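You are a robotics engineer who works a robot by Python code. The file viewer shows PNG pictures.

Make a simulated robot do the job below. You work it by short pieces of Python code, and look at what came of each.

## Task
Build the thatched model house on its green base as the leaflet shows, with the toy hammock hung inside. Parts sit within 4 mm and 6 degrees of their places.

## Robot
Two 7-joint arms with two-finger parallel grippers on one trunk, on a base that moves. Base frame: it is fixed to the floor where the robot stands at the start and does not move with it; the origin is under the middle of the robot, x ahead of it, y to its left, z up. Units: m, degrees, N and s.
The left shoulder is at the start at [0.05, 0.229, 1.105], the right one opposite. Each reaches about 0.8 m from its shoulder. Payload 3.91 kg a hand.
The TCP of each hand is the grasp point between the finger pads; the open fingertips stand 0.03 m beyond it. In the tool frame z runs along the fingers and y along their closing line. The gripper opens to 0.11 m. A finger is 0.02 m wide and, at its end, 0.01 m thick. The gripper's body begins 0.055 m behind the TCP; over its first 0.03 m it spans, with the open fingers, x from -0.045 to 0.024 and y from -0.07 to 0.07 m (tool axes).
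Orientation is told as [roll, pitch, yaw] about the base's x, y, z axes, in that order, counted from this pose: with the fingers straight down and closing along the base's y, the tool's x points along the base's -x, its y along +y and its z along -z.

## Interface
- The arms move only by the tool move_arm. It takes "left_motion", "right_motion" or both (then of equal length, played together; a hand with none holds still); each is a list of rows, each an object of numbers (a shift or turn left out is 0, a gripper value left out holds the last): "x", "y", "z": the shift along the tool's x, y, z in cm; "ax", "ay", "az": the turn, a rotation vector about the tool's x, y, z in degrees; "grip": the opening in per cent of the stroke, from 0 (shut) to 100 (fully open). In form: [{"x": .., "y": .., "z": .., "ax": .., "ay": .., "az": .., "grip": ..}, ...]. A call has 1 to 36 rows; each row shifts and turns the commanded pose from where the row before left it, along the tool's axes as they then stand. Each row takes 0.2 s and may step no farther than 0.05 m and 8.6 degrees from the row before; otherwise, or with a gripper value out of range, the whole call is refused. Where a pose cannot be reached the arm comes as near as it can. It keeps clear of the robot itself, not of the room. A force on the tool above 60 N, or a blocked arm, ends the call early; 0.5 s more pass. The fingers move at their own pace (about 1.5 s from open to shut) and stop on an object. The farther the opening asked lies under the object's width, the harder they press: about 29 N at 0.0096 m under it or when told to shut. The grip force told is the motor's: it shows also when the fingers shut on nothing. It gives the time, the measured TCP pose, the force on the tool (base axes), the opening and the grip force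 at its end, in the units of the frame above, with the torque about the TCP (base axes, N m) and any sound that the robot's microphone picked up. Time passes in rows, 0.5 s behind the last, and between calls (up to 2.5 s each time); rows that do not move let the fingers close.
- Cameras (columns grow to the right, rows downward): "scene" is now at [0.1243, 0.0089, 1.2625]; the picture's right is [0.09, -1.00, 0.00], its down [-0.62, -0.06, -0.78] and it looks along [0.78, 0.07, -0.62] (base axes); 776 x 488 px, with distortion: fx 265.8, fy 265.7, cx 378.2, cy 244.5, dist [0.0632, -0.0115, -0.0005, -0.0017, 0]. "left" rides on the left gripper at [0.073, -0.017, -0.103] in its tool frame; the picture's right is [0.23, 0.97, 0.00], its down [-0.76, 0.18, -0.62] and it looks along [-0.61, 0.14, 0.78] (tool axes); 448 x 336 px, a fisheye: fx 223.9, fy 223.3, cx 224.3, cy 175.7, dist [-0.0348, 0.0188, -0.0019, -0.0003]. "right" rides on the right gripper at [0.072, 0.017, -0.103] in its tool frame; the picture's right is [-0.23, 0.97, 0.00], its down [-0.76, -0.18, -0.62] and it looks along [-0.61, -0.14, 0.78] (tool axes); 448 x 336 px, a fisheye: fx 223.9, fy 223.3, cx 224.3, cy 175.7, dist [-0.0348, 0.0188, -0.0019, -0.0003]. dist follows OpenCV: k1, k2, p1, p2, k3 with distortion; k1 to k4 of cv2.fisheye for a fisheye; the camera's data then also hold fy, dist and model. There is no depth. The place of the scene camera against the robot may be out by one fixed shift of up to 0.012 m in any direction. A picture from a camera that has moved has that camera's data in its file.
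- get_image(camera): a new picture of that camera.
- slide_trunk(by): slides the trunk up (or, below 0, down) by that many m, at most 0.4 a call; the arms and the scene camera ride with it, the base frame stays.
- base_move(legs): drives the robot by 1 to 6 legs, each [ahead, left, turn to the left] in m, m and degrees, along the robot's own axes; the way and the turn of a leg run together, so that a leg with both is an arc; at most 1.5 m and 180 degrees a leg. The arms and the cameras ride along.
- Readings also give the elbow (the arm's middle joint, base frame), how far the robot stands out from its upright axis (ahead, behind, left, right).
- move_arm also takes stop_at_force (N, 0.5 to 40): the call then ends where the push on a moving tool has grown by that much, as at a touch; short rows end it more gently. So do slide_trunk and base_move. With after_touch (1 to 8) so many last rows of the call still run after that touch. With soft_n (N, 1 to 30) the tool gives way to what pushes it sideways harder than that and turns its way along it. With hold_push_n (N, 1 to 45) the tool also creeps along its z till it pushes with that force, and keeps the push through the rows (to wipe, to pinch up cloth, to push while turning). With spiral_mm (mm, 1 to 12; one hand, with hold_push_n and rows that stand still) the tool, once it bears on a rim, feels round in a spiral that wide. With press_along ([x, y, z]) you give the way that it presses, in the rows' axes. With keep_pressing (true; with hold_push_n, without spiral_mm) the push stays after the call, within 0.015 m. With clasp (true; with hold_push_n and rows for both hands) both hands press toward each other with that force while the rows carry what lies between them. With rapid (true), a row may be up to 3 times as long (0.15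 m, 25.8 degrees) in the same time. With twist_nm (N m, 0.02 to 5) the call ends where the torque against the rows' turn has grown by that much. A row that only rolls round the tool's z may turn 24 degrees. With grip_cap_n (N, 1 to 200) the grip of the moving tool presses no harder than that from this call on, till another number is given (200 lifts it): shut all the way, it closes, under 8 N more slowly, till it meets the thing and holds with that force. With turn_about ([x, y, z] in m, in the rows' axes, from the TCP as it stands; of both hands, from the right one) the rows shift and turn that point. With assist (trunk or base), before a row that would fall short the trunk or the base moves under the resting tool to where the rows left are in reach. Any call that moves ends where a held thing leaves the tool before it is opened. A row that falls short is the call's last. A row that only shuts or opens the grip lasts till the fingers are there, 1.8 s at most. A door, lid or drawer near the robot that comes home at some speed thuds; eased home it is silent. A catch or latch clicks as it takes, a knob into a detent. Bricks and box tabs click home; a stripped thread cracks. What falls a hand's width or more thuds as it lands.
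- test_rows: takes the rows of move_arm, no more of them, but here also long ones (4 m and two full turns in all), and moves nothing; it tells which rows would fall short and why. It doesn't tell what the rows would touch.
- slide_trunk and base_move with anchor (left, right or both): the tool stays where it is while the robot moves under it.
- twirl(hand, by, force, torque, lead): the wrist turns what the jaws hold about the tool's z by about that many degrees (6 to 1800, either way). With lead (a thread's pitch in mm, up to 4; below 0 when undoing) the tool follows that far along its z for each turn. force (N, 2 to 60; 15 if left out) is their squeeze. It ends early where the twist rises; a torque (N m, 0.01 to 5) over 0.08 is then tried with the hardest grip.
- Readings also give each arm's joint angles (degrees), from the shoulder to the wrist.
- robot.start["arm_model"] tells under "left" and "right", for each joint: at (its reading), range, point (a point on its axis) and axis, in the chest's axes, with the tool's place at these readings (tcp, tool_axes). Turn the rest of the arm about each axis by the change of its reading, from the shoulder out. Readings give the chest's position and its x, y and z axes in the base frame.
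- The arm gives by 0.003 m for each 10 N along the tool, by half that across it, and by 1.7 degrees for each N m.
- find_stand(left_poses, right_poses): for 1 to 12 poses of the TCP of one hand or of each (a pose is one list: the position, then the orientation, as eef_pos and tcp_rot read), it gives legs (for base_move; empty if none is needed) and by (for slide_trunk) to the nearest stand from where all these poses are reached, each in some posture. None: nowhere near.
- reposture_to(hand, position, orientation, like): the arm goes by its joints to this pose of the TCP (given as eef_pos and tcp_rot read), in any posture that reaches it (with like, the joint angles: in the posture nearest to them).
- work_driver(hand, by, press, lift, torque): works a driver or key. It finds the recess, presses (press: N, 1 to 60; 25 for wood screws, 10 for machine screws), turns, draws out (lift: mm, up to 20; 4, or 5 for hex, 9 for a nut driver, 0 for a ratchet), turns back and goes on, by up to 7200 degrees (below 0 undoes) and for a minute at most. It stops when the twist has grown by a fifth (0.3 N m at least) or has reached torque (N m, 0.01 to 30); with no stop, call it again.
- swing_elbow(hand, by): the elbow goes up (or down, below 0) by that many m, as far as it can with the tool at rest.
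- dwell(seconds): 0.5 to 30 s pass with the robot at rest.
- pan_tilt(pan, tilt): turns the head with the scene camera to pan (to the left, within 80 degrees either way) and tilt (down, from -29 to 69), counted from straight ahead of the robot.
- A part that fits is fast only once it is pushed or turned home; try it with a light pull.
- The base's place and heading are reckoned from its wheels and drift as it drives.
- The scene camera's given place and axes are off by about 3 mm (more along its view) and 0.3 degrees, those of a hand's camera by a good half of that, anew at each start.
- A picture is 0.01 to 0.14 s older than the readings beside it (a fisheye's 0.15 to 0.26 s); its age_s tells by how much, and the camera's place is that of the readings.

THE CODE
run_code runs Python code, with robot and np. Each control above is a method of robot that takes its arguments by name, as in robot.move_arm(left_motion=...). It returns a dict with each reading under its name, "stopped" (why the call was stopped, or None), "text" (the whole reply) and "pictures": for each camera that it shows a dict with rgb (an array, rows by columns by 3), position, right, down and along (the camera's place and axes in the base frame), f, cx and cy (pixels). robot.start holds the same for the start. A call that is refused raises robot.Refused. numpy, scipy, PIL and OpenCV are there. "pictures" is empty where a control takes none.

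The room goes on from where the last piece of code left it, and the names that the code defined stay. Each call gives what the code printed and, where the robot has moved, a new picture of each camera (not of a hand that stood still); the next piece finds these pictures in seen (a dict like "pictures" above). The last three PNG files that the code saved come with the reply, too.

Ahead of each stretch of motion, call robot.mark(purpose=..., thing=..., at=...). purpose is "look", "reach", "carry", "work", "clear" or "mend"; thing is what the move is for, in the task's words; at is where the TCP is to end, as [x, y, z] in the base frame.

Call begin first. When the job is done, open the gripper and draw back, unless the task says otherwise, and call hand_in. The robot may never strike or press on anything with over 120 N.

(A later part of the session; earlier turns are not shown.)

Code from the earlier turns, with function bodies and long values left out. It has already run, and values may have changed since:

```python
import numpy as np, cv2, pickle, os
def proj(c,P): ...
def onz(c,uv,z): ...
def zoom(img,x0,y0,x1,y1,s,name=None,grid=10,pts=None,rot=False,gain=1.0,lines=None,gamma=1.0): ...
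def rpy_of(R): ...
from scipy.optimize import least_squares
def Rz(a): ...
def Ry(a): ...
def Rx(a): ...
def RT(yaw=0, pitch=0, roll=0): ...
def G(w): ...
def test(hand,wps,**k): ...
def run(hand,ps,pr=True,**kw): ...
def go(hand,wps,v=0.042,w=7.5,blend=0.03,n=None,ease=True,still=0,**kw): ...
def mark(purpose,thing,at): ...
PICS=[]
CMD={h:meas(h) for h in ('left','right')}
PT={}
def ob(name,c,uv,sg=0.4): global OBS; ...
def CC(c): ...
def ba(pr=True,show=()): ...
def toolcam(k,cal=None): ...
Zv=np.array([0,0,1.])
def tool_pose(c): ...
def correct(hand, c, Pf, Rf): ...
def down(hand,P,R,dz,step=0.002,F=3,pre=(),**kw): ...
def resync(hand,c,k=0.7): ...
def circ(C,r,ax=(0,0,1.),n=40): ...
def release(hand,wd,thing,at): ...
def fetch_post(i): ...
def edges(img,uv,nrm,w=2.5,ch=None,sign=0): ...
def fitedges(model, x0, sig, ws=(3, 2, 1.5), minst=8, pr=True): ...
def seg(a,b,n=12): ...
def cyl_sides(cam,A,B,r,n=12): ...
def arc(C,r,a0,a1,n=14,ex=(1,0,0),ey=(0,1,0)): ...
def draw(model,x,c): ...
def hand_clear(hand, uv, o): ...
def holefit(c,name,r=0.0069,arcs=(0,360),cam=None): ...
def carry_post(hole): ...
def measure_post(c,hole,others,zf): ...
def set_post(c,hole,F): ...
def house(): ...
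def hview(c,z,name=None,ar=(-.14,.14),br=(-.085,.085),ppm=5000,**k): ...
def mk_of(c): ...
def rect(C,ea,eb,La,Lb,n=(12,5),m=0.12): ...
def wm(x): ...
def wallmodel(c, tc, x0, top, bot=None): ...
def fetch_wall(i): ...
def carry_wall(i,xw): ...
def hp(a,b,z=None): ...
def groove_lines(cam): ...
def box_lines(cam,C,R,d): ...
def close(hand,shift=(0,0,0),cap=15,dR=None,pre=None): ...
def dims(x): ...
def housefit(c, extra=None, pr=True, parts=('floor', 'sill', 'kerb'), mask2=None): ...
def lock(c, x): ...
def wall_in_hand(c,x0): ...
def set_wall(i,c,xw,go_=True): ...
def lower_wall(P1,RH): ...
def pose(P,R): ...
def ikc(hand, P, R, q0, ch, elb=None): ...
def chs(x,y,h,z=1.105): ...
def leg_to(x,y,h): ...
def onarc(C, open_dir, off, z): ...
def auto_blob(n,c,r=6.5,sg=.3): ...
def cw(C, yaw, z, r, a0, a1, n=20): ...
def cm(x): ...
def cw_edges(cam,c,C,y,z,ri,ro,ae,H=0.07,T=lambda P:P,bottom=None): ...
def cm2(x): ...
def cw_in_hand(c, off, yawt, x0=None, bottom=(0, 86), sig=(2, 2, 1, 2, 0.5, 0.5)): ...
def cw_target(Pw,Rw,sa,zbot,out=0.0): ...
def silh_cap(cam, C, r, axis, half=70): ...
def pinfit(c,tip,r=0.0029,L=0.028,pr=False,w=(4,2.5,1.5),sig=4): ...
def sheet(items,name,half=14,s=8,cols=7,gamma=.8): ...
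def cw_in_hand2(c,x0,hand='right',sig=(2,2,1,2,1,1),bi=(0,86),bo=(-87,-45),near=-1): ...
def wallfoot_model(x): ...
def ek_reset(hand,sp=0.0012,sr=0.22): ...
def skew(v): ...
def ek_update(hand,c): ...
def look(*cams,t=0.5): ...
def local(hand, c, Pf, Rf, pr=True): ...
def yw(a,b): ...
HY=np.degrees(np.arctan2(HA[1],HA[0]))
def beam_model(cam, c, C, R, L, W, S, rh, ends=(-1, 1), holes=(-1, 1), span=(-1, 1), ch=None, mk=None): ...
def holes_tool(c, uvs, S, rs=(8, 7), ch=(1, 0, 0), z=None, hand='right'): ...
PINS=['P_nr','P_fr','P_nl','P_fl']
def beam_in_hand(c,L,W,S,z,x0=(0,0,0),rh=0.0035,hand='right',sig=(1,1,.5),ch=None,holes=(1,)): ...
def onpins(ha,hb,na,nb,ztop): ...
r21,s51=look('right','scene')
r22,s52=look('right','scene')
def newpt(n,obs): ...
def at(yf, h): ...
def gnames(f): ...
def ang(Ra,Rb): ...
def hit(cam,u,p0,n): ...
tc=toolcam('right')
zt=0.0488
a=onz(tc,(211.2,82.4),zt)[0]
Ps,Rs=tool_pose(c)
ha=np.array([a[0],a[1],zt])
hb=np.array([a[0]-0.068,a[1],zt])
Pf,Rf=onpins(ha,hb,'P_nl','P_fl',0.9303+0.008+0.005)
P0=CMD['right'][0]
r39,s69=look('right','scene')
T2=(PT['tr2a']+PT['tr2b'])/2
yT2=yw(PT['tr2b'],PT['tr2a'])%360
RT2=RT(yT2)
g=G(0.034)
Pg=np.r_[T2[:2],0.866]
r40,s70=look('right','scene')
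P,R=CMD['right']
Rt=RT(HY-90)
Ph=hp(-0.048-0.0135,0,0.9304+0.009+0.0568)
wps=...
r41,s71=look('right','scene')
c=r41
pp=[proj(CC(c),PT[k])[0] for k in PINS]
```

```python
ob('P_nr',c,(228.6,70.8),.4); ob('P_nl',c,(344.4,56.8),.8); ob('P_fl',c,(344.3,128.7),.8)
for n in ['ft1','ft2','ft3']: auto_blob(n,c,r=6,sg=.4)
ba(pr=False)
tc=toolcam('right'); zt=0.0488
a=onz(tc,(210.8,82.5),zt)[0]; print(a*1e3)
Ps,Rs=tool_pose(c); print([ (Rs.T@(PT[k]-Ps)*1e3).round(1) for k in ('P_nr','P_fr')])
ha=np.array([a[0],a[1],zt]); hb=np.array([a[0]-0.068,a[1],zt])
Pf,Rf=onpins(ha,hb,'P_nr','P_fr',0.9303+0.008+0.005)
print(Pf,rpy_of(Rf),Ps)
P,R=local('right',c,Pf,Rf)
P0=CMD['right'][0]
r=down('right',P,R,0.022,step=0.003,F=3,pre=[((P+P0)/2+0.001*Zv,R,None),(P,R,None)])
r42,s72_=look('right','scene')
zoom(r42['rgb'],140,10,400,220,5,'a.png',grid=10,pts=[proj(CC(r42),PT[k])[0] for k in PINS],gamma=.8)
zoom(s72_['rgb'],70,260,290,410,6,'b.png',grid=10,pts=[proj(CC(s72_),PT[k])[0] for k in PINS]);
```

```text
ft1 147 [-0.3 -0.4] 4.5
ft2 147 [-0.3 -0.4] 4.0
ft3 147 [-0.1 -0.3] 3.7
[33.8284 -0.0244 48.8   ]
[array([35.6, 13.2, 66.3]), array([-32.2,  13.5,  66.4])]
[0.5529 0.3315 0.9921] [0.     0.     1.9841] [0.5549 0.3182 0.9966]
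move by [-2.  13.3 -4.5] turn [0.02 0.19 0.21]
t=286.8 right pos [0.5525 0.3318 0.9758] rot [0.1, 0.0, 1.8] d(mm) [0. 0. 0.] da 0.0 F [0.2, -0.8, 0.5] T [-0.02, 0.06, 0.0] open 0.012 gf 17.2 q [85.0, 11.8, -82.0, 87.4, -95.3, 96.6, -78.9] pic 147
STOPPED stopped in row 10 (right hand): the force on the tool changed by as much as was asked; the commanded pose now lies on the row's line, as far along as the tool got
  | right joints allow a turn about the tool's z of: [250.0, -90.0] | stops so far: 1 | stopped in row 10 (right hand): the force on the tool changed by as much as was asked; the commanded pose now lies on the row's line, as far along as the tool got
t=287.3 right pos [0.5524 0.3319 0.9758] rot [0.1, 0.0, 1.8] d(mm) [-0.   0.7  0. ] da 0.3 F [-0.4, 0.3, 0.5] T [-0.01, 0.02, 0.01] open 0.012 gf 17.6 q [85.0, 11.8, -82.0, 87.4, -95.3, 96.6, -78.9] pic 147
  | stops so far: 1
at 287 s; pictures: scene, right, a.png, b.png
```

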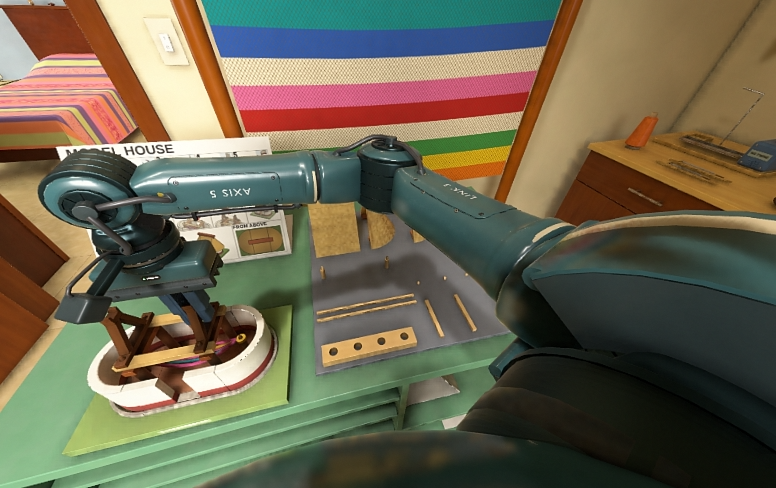

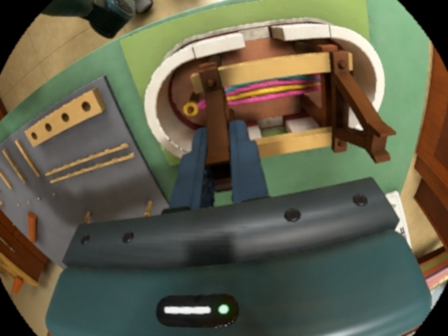

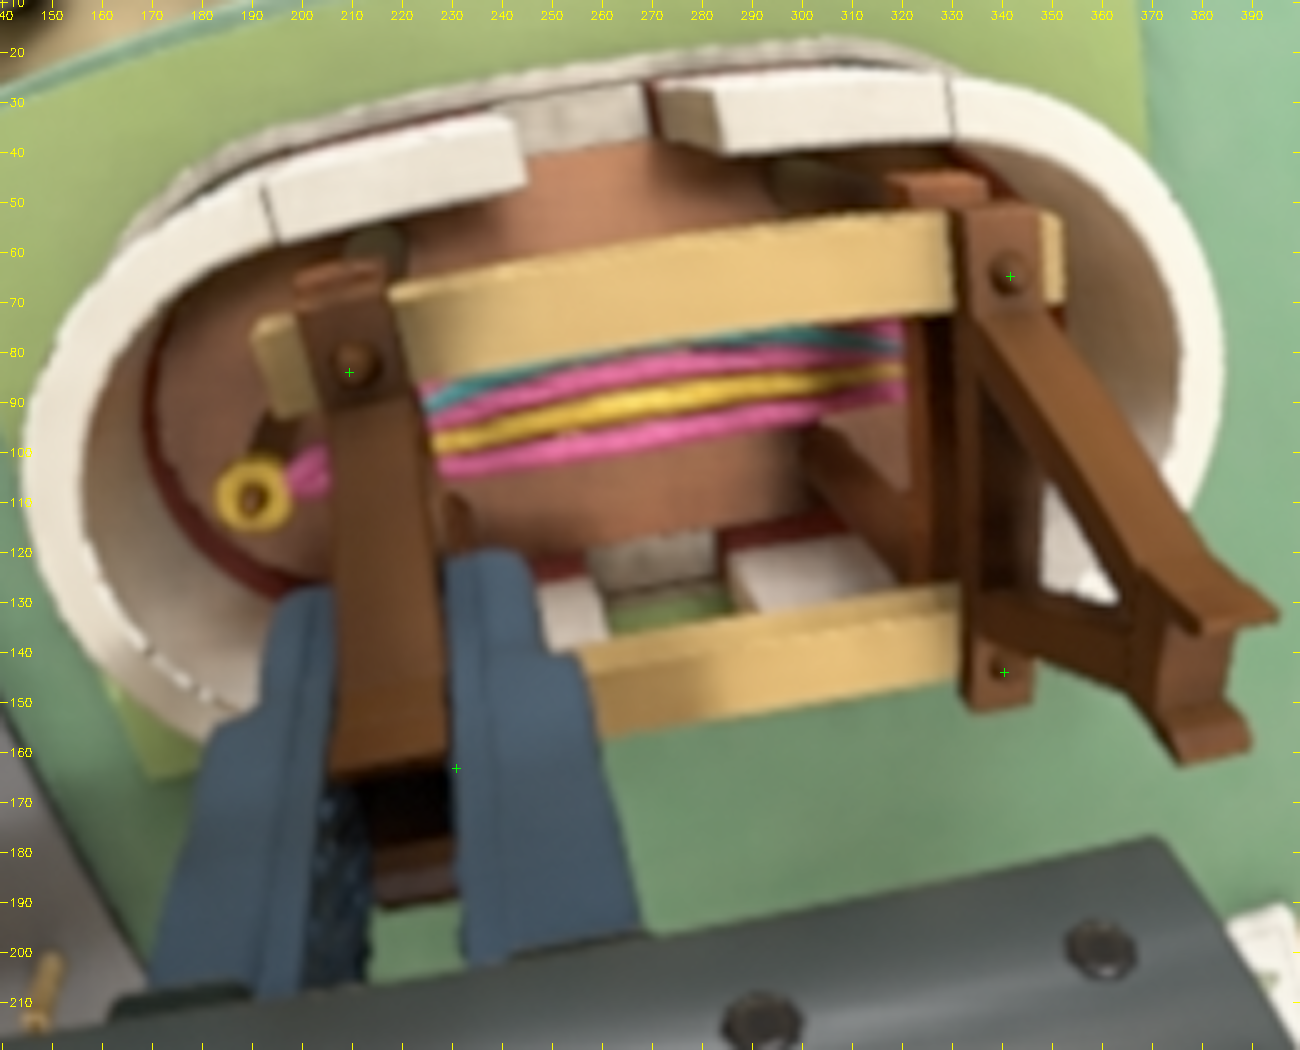

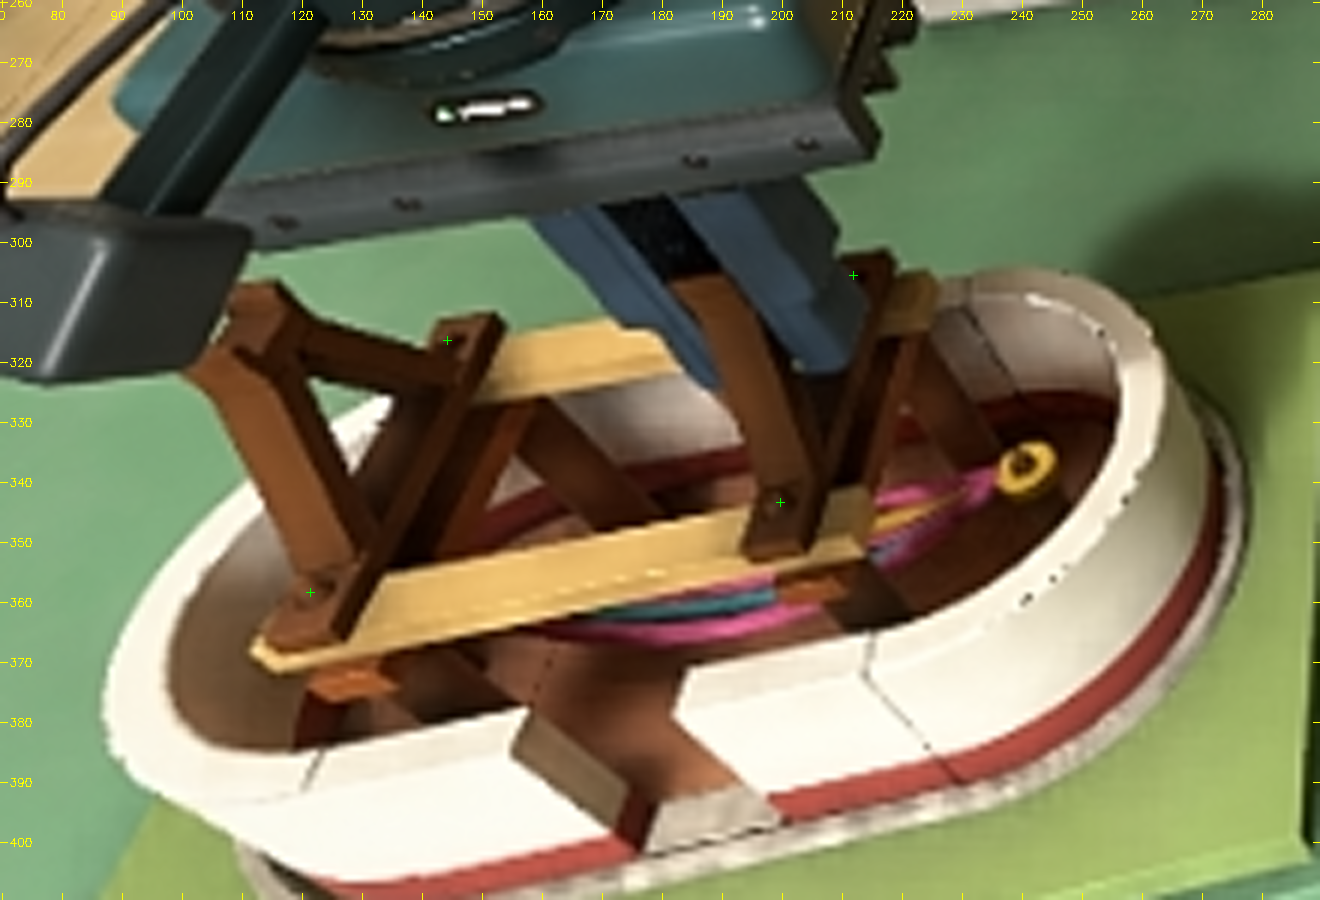

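```python
zoom(r21['rgb'],25,90,165,170,10,'a.png',grid=5,gamma=.7)
zoom(r22['rgb'],0,108,145,195,10,'b.png',grid=5,gamma=.7)
zoom(PICS[72]['rgb'],550,280,630,345,15,'c.png',grid=5,gamma=.7);
```

```text
at 287 s; pictures: a.png, b.png, c.png
```

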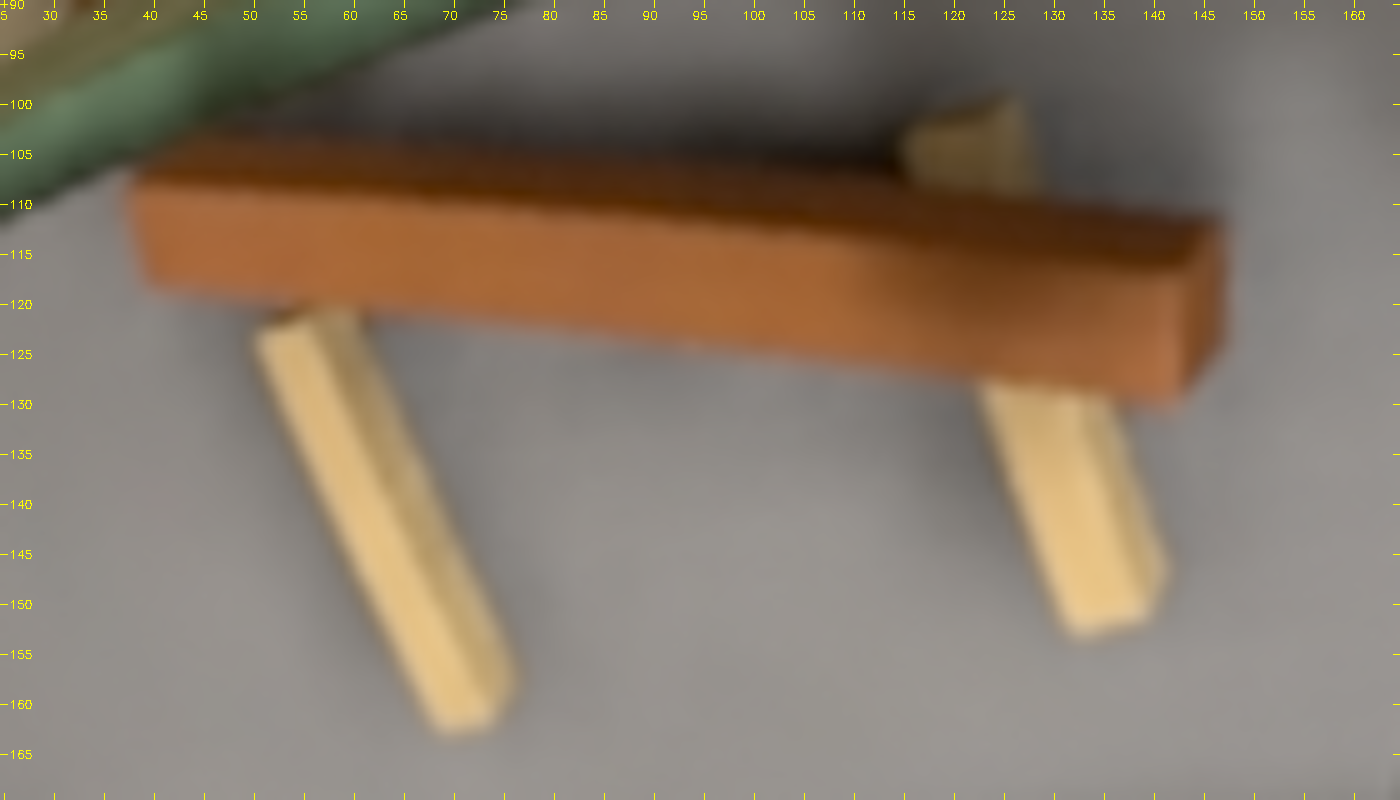

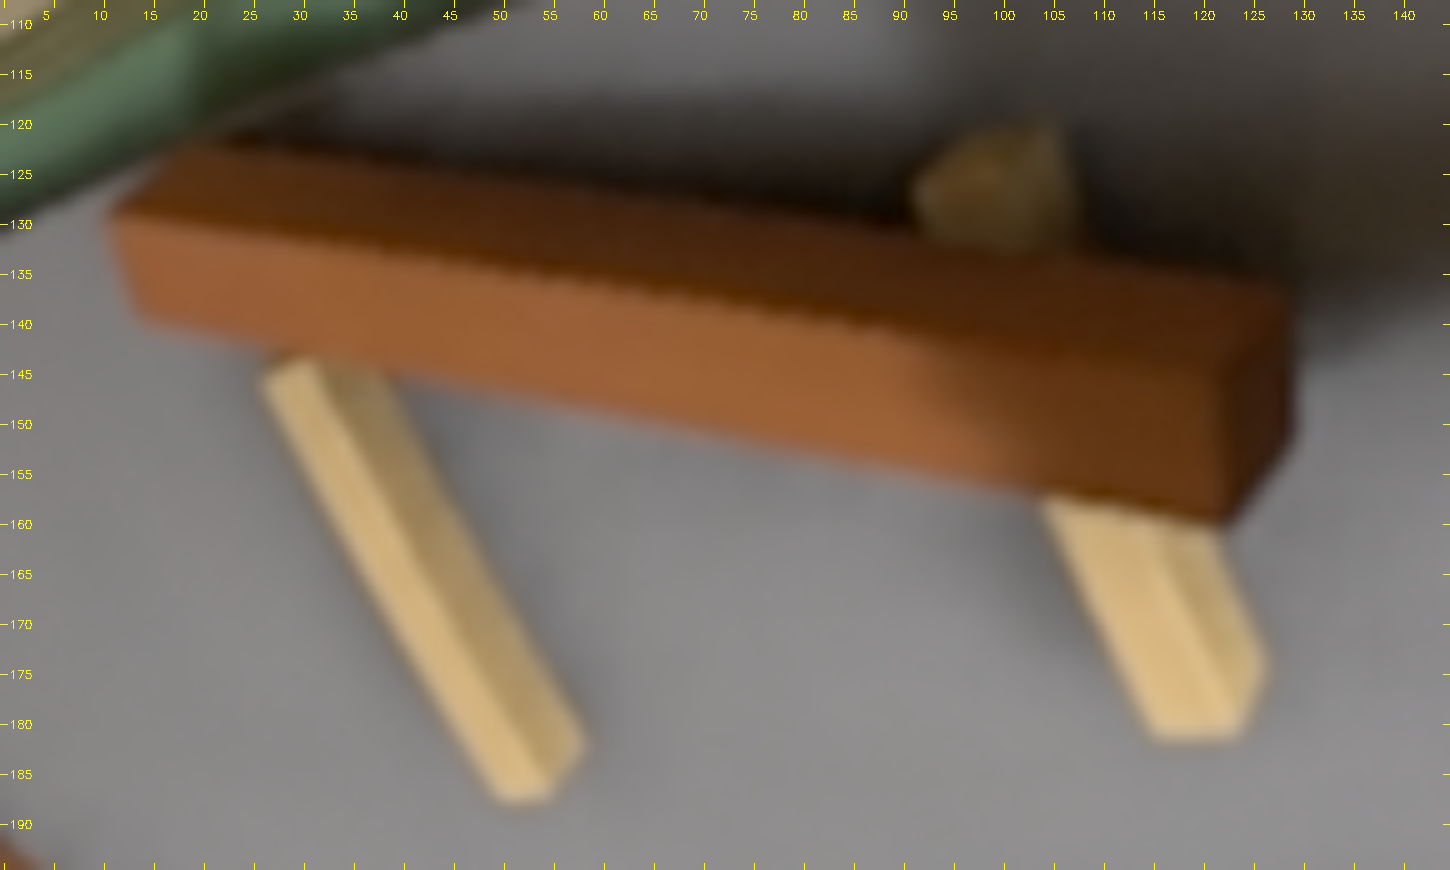

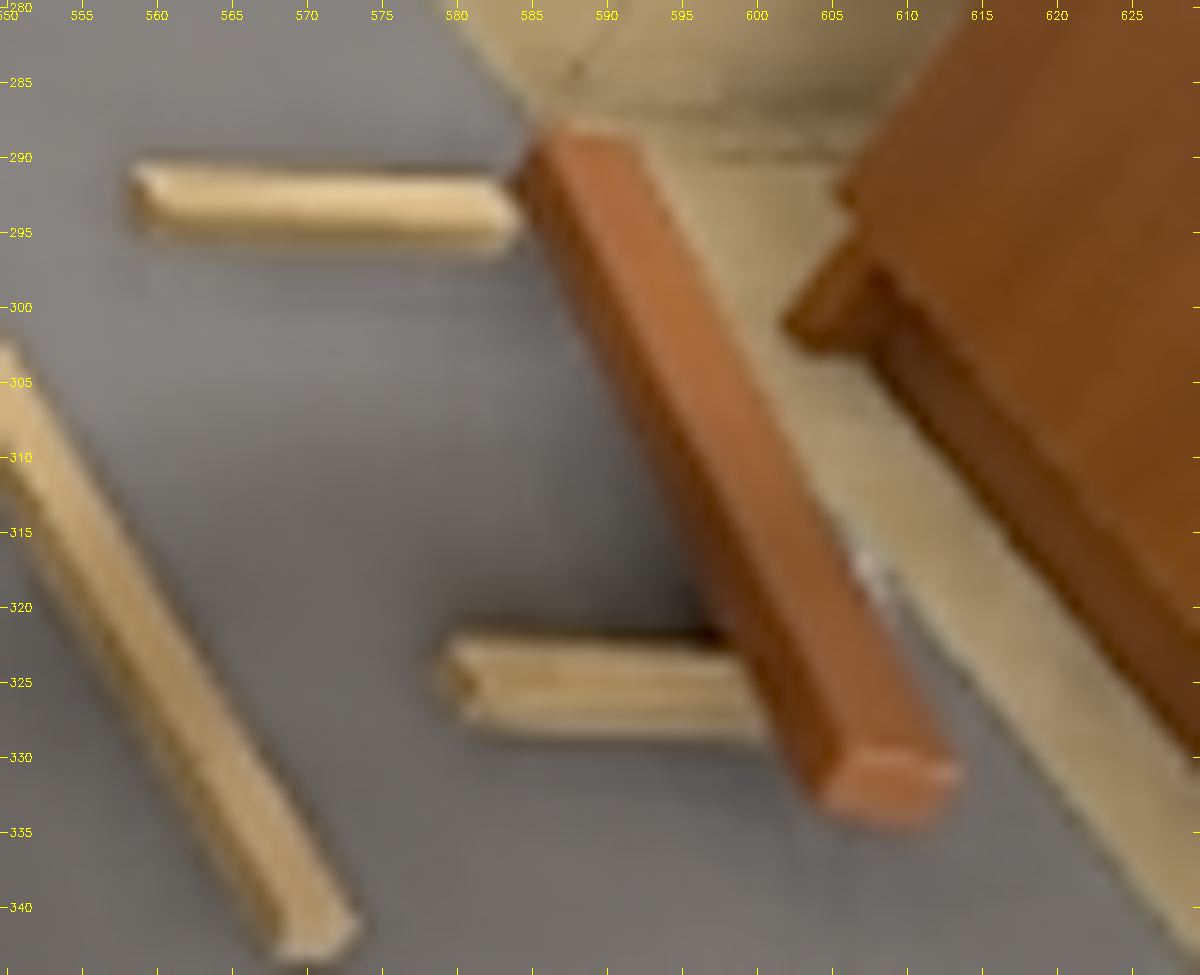

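```python
s72=PICS[72]
# corners: (end: +1 far, side: +1 left (+y), up: +1 top)
RBo=[(r21,(-1,1,1),(142.3,130.3)),(r21,(-1,-1,1),(142.8,116.7)),(r21,(-1,-1,-1),(147,111.2)),(r21,(-1,1,-1),(147,124.3)),(r21,(1,1,1),(39.3,118.4)),(r21,(1,-1,1),(37.3,107.8)),
     (r22,(-1,1,1),(122.3,160.8)),(r22,(-1,-1,1),(121.7,144.8)),(r22,(-1,1,-1),(129.2,151.8)),(r22,(1,1,1),(13.5,139.4)),(r22,(1,-1,1),(10.2,128.6)),(r22,(1,-1,-1),(18.8,121.7)),
     (s72,(-1,1,1),(606,329.7)),(s72,(-1,-1,1),(613.6,330.8)),(s72,(-1,1,-1),(603.7,333.4)),(s72,(1,1,1),(585.7,287.8)),(s72,(1,-1,1),(591.8,288.5))]
def boxpt(x,s): return x[:3]+(Rz(x[3])@Ry(x[4])@Rx(x[5]))@(np.array(s)*x[6:9]/2*1e-3)
def resb(x): return np.concatenate([proj(CC(cc),boxpt(x,s))[0]-u for cc,s,u in RBo])
sol=least_squares(resb,[0.62,-0.39,0.82,-10,4,0,120,12,12],x_scale=[1e-3]*3+[1]*6); RB=sol.x; print(RB.round(4),np.abs(sol.fun).max(),sol.fun.std())
print([boxpt(RB,s).round(4) for s in [(-1,0,-1),(1,0,-1)]])
```

```text
[  0.6145  -0.3912   0.8205 -12.4902   4.9104   0.8745 116.4797  11.1179  10.4886] 0.9964448113128128 0.5116891894346622
[array([ 0.5574, -0.3784,  0.8202]), array([ 0.6707, -0.4035,  0.8102])]
at 287 s; pictures: none, as the robot has not moved
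```

```python
P,R=CMD['right']
Rb=Rz(RB[3])@Ry(RB[4]); Rg=np.stack([Rb[:,0],-Rb[:,1],-Rb[:,2]],1); print(rpy_of(Rg))
Pg=RB[:3]-Rg[:,2]*0.021; Ph=Pg-Rg[:,2]*0.028
g=G(0.028)
wps=[(np.r_[P[:2],1.047],R,G(0.03)),(np.array([0.60,0.14,1.04]),RT(318),g),(np.array([0.645,-0.08,0.995]),RT(255),g),(np.array([0.635,-0.28,0.935]),RT(200),g),(Ph-Rg[:,2]*0.022,Rg,g),(Ph,Rg,g)]
print(test('right',wps)['text'])
release('right',0.03,'truss',np.r_[P[:2],1.04])
mark('reach','ridge beam',Pg)
r=go('right',wps,blend=0.02)
r43,s73=look('right','scene')
c=r43
zoom(c['rgb'],130,20,330,230,5,'a.png',grid=10,pts=[proj(CC(c),boxpt(RB,(e,s,1)))[0] for e in(-1,1) for s in(-1,1)],gamma=.7)
zoom(s73['rgb'],75,270,295,435,6,'b.png',grid=10,pts=[proj(CC(s73),PT[k])[0] for k in PINS]);
```

```text
[  0.      -4.9104 167.5098]
30 rows: every row is in reach
every row is in reach
t=294.5 right pos [ 0.6205 -0.3935  0.8664] rot [0.1, -5.0, 167.8] d(mm) [ 1.9 -1.4 -2.9] da 0.3 F [0.1, -0.4, 0.8] T [-0.01, -0.01, 0.0] open 0.0279 gf 0.1 q [80.1, 112.7, -103.6, 86.2, -83.3, 72.5, 11.8] pic 149
  | right joints allow a turn about the tool's z of: [160.0, -180.0] | stops so far: 1
t=295.0 right pos [ 0.6192 -0.392   0.868 ] rot [0.1, -4.9, 167.8] d(mm) [ 0.6  0.1 -1.3] da 0.3 F [0.6, 0.2, -0.9] T [0.01, 0.01, 0.0] open 0.0279 gf 0.0 q [80.1, 112.8, -103.5, 86.3, -83.4, 72.5, 11.9] pic 149
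  | stops so far: 1
at 295 s; pictures: scene, right, a.png, b.png
```

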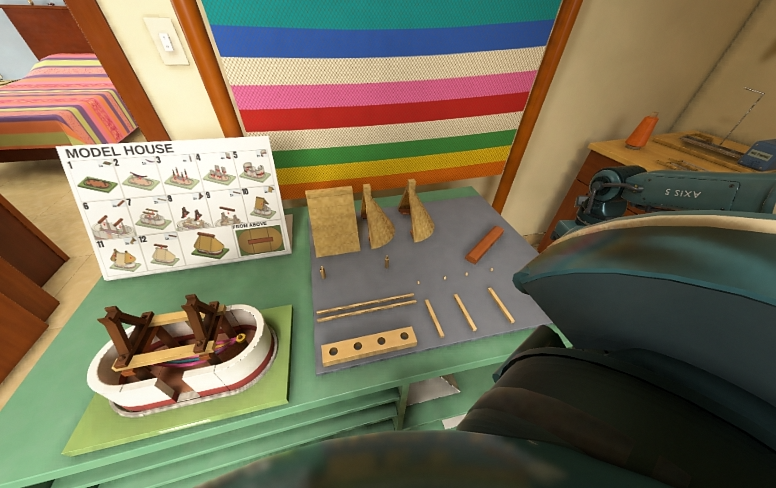

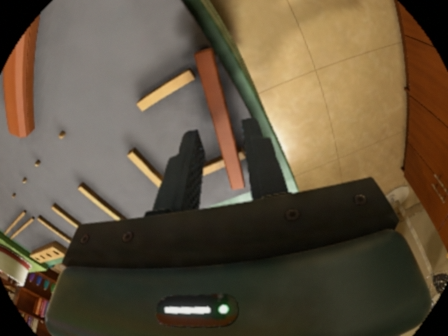

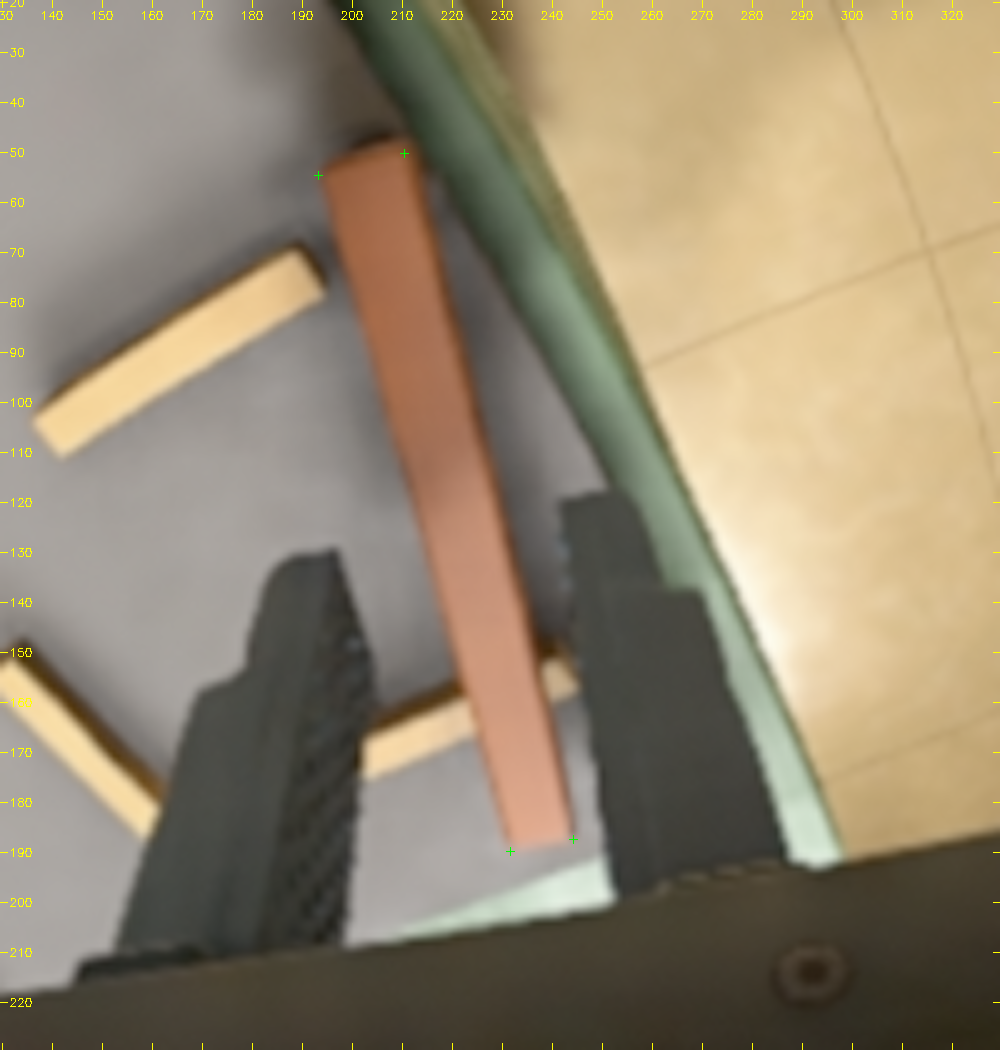

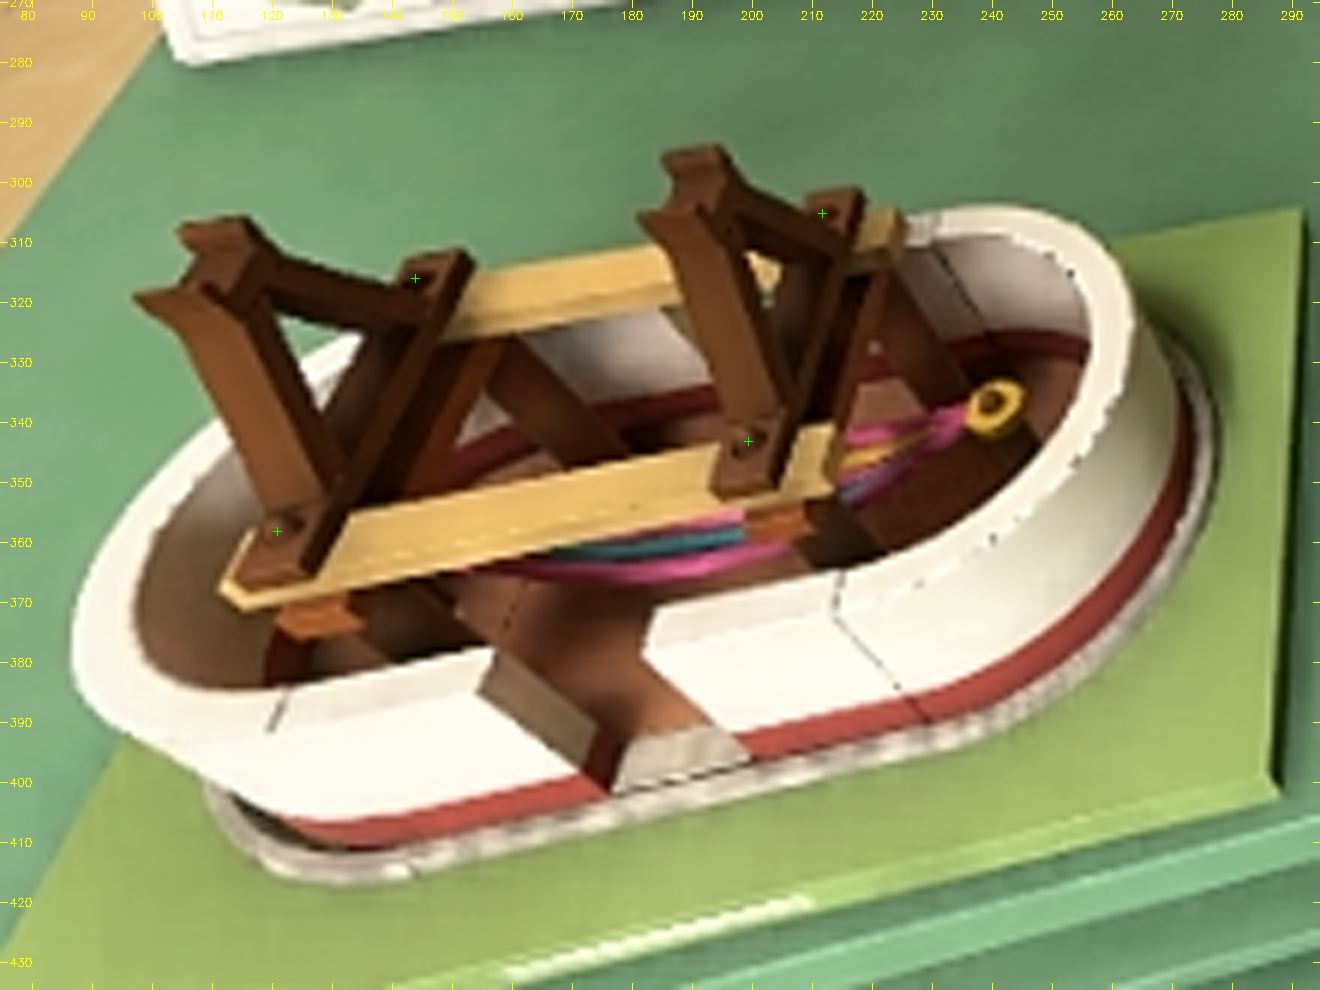

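```python
RBo+=[(c,(1,1,1),(194,53.3)),(c,(1,-1,1),(211.5,48.2)),(c,(-1,1,1),(231.5,189.2)),(c,(-1,-1,1),(244.3,187.3))]
sol=least_squares(resb,RB,x_scale=[1e-3]*3+[1]*6); RB=sol.x; print(RB.round(4),np.abs(sol.fun).max(),sol.fun.std())
tc=toolcam('right'); Ps,Rs=tool_pose(c)
zt=(Rs.T@(boxpt(RB,(0,0,1))-Ps))[2]
K=[onz(tc,u,zt)[0] for cc,s,u in RBo[-4:]]; print(zt,np.round(np.array(K)*1e3,1))
ctr=np.mean(K,0); dv=(K[0]+K[1]-K[2]-K[3]); da=np.degrees(np.arctan2(dv[1],dv[0])); print(ctr,da)
P0,R0_=CMD['right']; R1=R0_@Rz(da); P1=P0+R0_@np.r_[ctr[:2],0]; dz=zt-0.017
r=run('right',[(P1+R1[:,2]*d,R1,None) for d in np.linspace(0,dz,7)[1:]],stop_at_force=4)
r44,s74=look('right','scene')
zoom(r44['rgb'],160,20,290,220,6,'a.png',grid=10,gamma=.7);
```

```text
[  0.6148  -0.3913   0.8202 -12.6225   5.0075   1.1198 117.1017  11.1551  10.4455] 1.090942983900419 0.5351039491441385
0.041880717377560786 [[ 57.8  -4.6  41.9]
 [ 58.2   6.9  41.9]
 [-59.   -5.5  41.9]
 [-59.4   5.8  41.9]]
[-0.0006  0.0007  0.0419] 0.4738529569775852
t=296.7 right pos [ 0.6182 -0.3917  0.8422] rot [0.1, -4.9, 167.3] d(mm) [ 1.9  0.4 -1.1] da 0.3 F [1.8, -0.5, 0.4] T [0.02, 0.01, 0.02] open 0.0279 gf 0.2 q [79.5, 111.2, -107.7, 85.2, -82.2, 67.8, 12.0] pic 151
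  | right joints allow a turn about the tool's z of: [160.0, -180.0] | stops so far: 1
t=297.2 right pos [ 0.6181 -0.3919  0.8425] rot [0.1, -4.9, 167.3] d(mm) [ 1.8  0.2 -0.8] da 0.3 F [0.3, 0.5, 0.0] T [0.01, 0.02, -0.03] open 0.0279 gf 0.1 q [79.5, 111.3, -107.7, 85.2, -82.2, 67.8, 12.0] pic 151
  | stops so far: 1
at 297 s; pictures: scene, right, a.png
```

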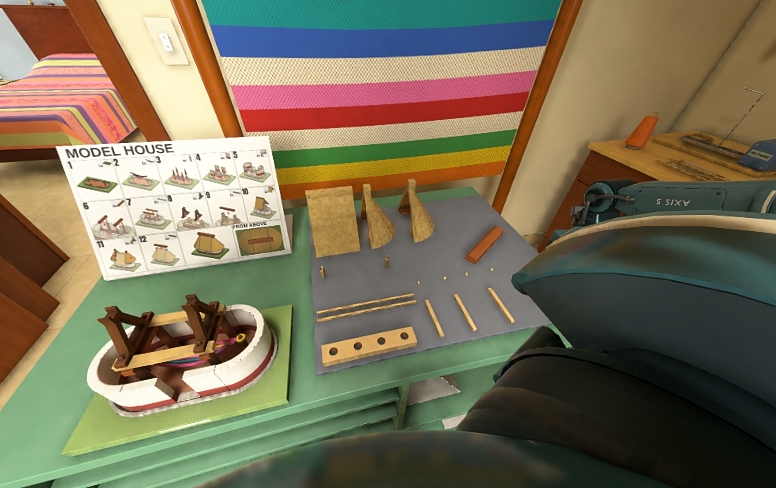

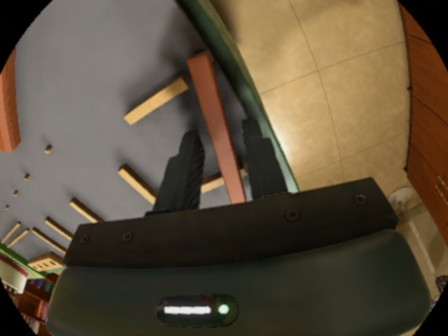

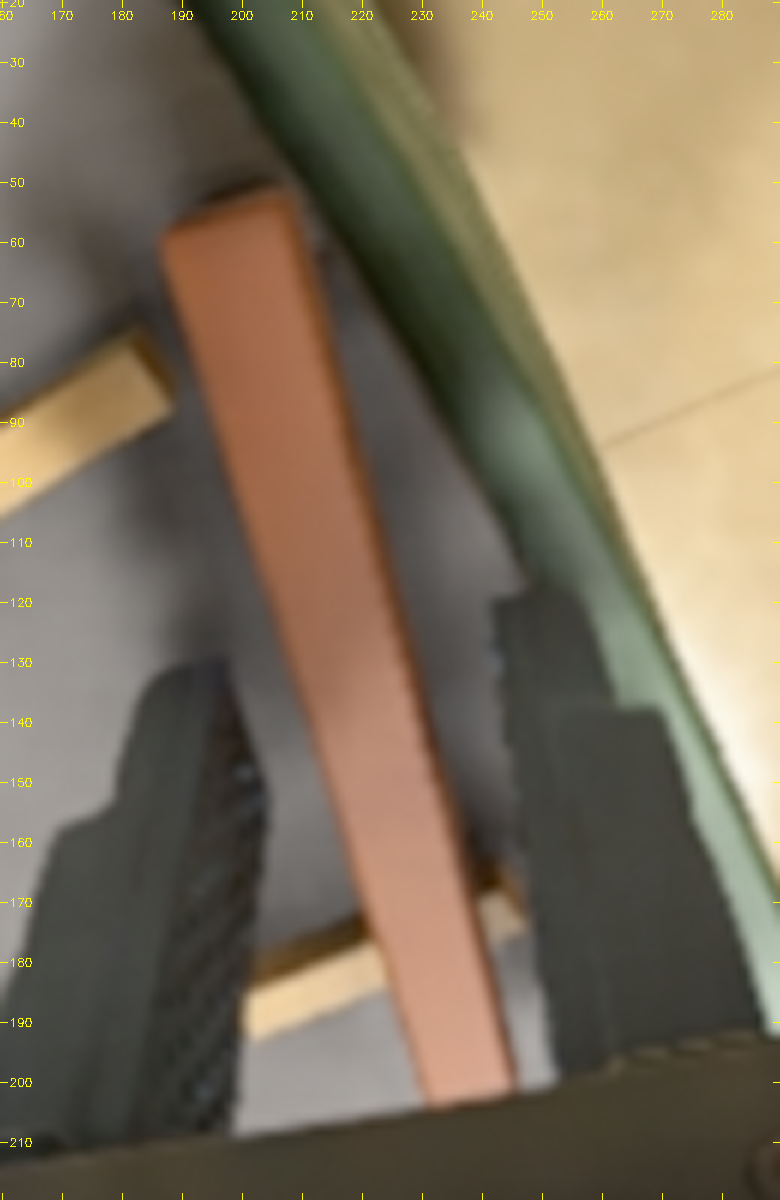

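```python
tc=toolcam('right'); print([onz(tc,u,0.0165)[0]*1e3 for u in [(186.5,59.3),(207.5,52.3),(230.5,203),(245.8,200)]])
r=close('right',shift=(0,-0.0003,0),cap=20)
P,R=CMD['right']
Rt=RT(HY+180); Ph=hp(0,0,1.027)
wps=[(P+[0.002,0.003,0.06],R,None),(np.array([0.635,-0.27,0.96]),RT(190),None),(np.array([0.645,-0.06,1.015]),RT(225),None),(np.array([0.59,0.18,1.048]),RT(262),None),(hp(-0.04,0,1.046),Rt,None),(Ph,Rt,None)]
print(test('right',wps)['text'])
mark('carry','ridge beam',hp(0,0,1.011))
r=go('right',wps)
r45,s75=look('right','scene')
c=r45; pp=[proj(CC(c),PT[k])[0] for k in PINS]
zoom(c['rgb'],130,10,320,220,6,'a.png',grid=10,pts=pp,gamma=.7)
zoom(s75['rgb'],60,240,280,400,6,'b.png',grid=10,pts=[proj(CC(s75),PT[k])[0] for k in PINS]); print(np.round(pp,1))
```

```text
[array([57.8469, -5.4451, 16.5   ]), array([58.6525,  6.1764, 16.5   ]), array([-50.1571,  -5.1159,  16.5   ]), array([-49.6896,   6.8225,  16.5   ])]
t=298.3 right pos [ 0.6181 -0.3919  0.8424] rot [0.1, -4.9, 167.3] d(mm) [ 1.6 -0.  -0.9] da 0.2 F [-0.6, 0.7, 0.2] T [0.0, -0.02, -0.02] open 0.0112 gf 19.2 q [79.5, 111.3, -107.7, 85.2, -82.2, 67.8, 12.0] pic 153
  | right joints allow a turn about the tool's z of: [160.0, -180.0] | stops so far: 1
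23 rows: every row is in reach
every row is in reach
t=303.4 right pos [0.5522 0.3783 1.0268] rot [0.0, 0.2, -88.4] d(mm) [-0.4 -1.1 -0.2] da 0.3 F [-0.9, 0.5, -0.1] T [0.01, -0.04, -0.03] open 0.0112 gf 19.0 q [92.9, 2.7, -82.3, 73.6, -89.4, 98.1, 7.7] pic 153
  | right joints allow a turn about the tool's z of: [160.0, -180.0] | stops so far: 1
t=303.9 right pos [0.5523 0.3783 1.0271] rot [0.0, 0.3, -88.4] d(mm) [-0.3 -1.1  0.1] da 0.3 F [0.0, 0.5, -0.8] T [0.01, -0.01, 0.01] open 0.0112 gf 19.1 q [92.9, 2.7, -82.3, 73.6, -89.3, 98.1, 7.7] pic 153
  | stops so far: 1
[[201.2 151.6]
 [264.9 138.9]
 [171.8  65.1]
 [247.9  46.4]]
at 304 s; pictures: scene, right, a.png, b.png
```

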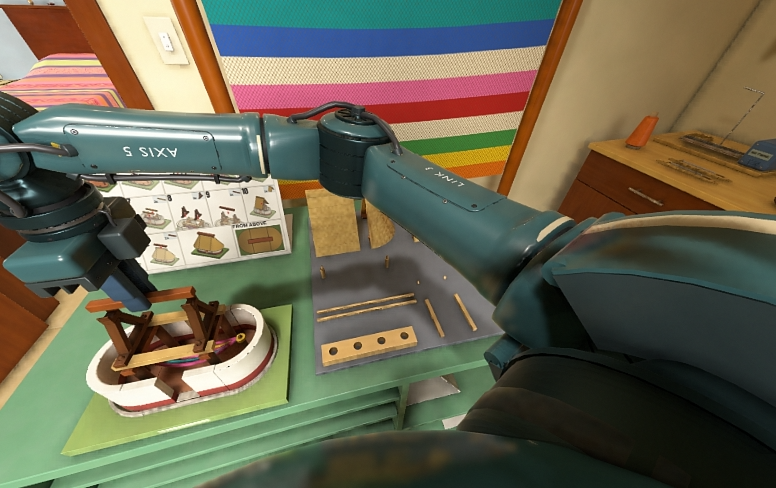

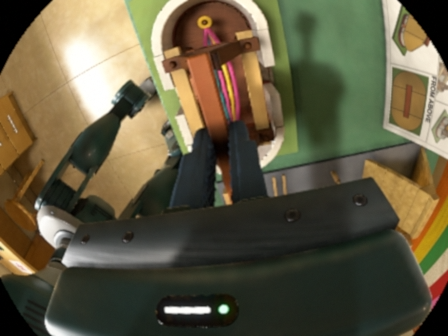

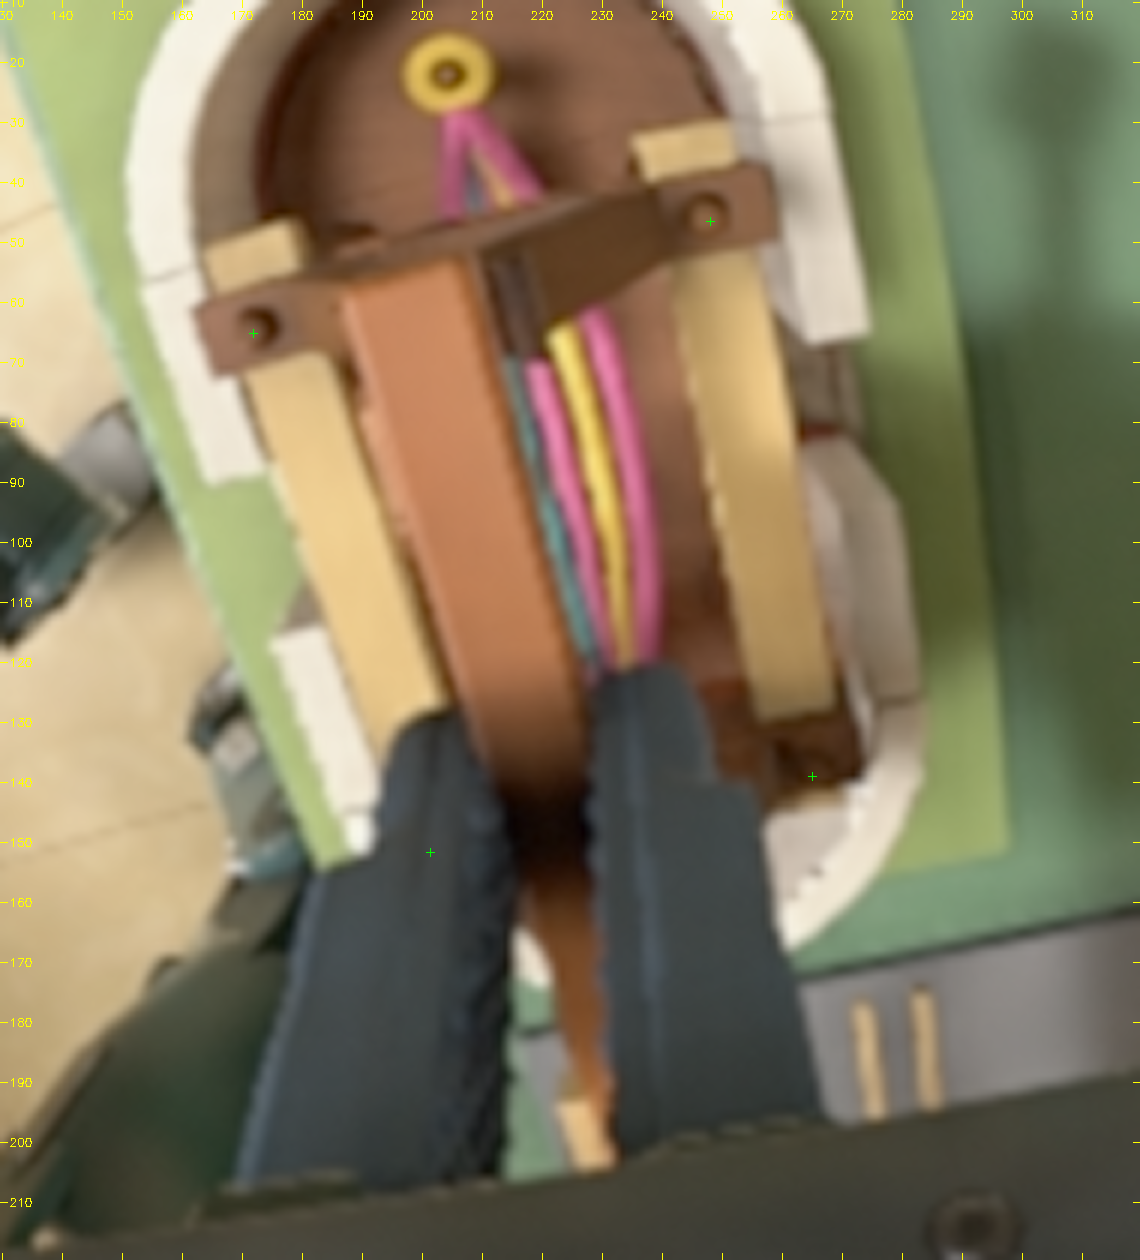

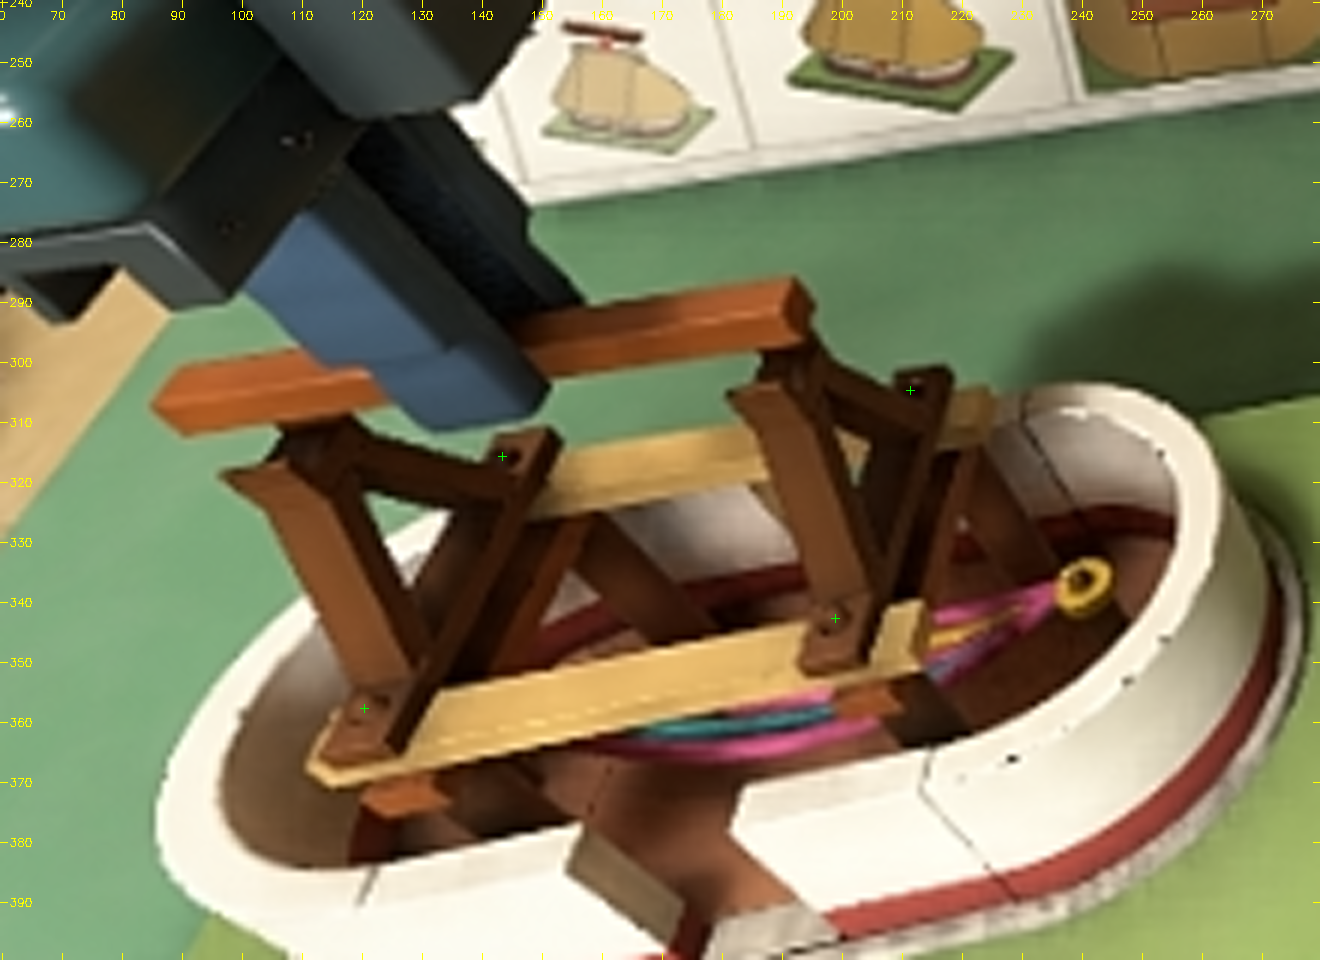

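```python
ob('P_nl',c,(172.2,64.6),.6); ob('P_fl',c,(247.6,45.6),.5); ob('pegL',c,(204.2,22.2),.7); ba(pr=False)
HC,HA,HB=house(); HY=np.degrees(np.arctan2(HA[1],HA[0]))
PC=np.mean([PT[k] for k in PINS],0); print(HC,PC,HY,yw(PT['P_fl']+PT['P_nl'],PT['P_fr']+PT['P_nr']))
tc=toolcam('right'); Ps,Rs=tool_pose(c)
print([onz(tc,u,0.0165)[0]*1e3 for u in [(186,58.5),(207.5,52.3),(227.5,200)]], Rs.T@(PC-Ps)*1e3)
cam=CC(s75)
Cb=Ps+Rs@np.array([-0.0003,0,0.022])
zoom(s75['rgb'],75,275,215,335,10,'a.png',grid=10,lines=box_lines(cam,Cb,Rs,(0.117,0.0115,0.0115)),gamma=.8);
```

```text
[0.5518 0.3794 0.8246] [0.5516 0.3793 0.9301] 91.80361348090219 91.65869276801058
[array([58.3445, -5.5779, 16.5   ]), array([58.6382,  6.1747, 16.5   ]), array([-46.4511,  -6.652 ,  16.5   ])] [ 0.9524 -0.3711 96.004 ]
at 304 s; pictures: a.png
```

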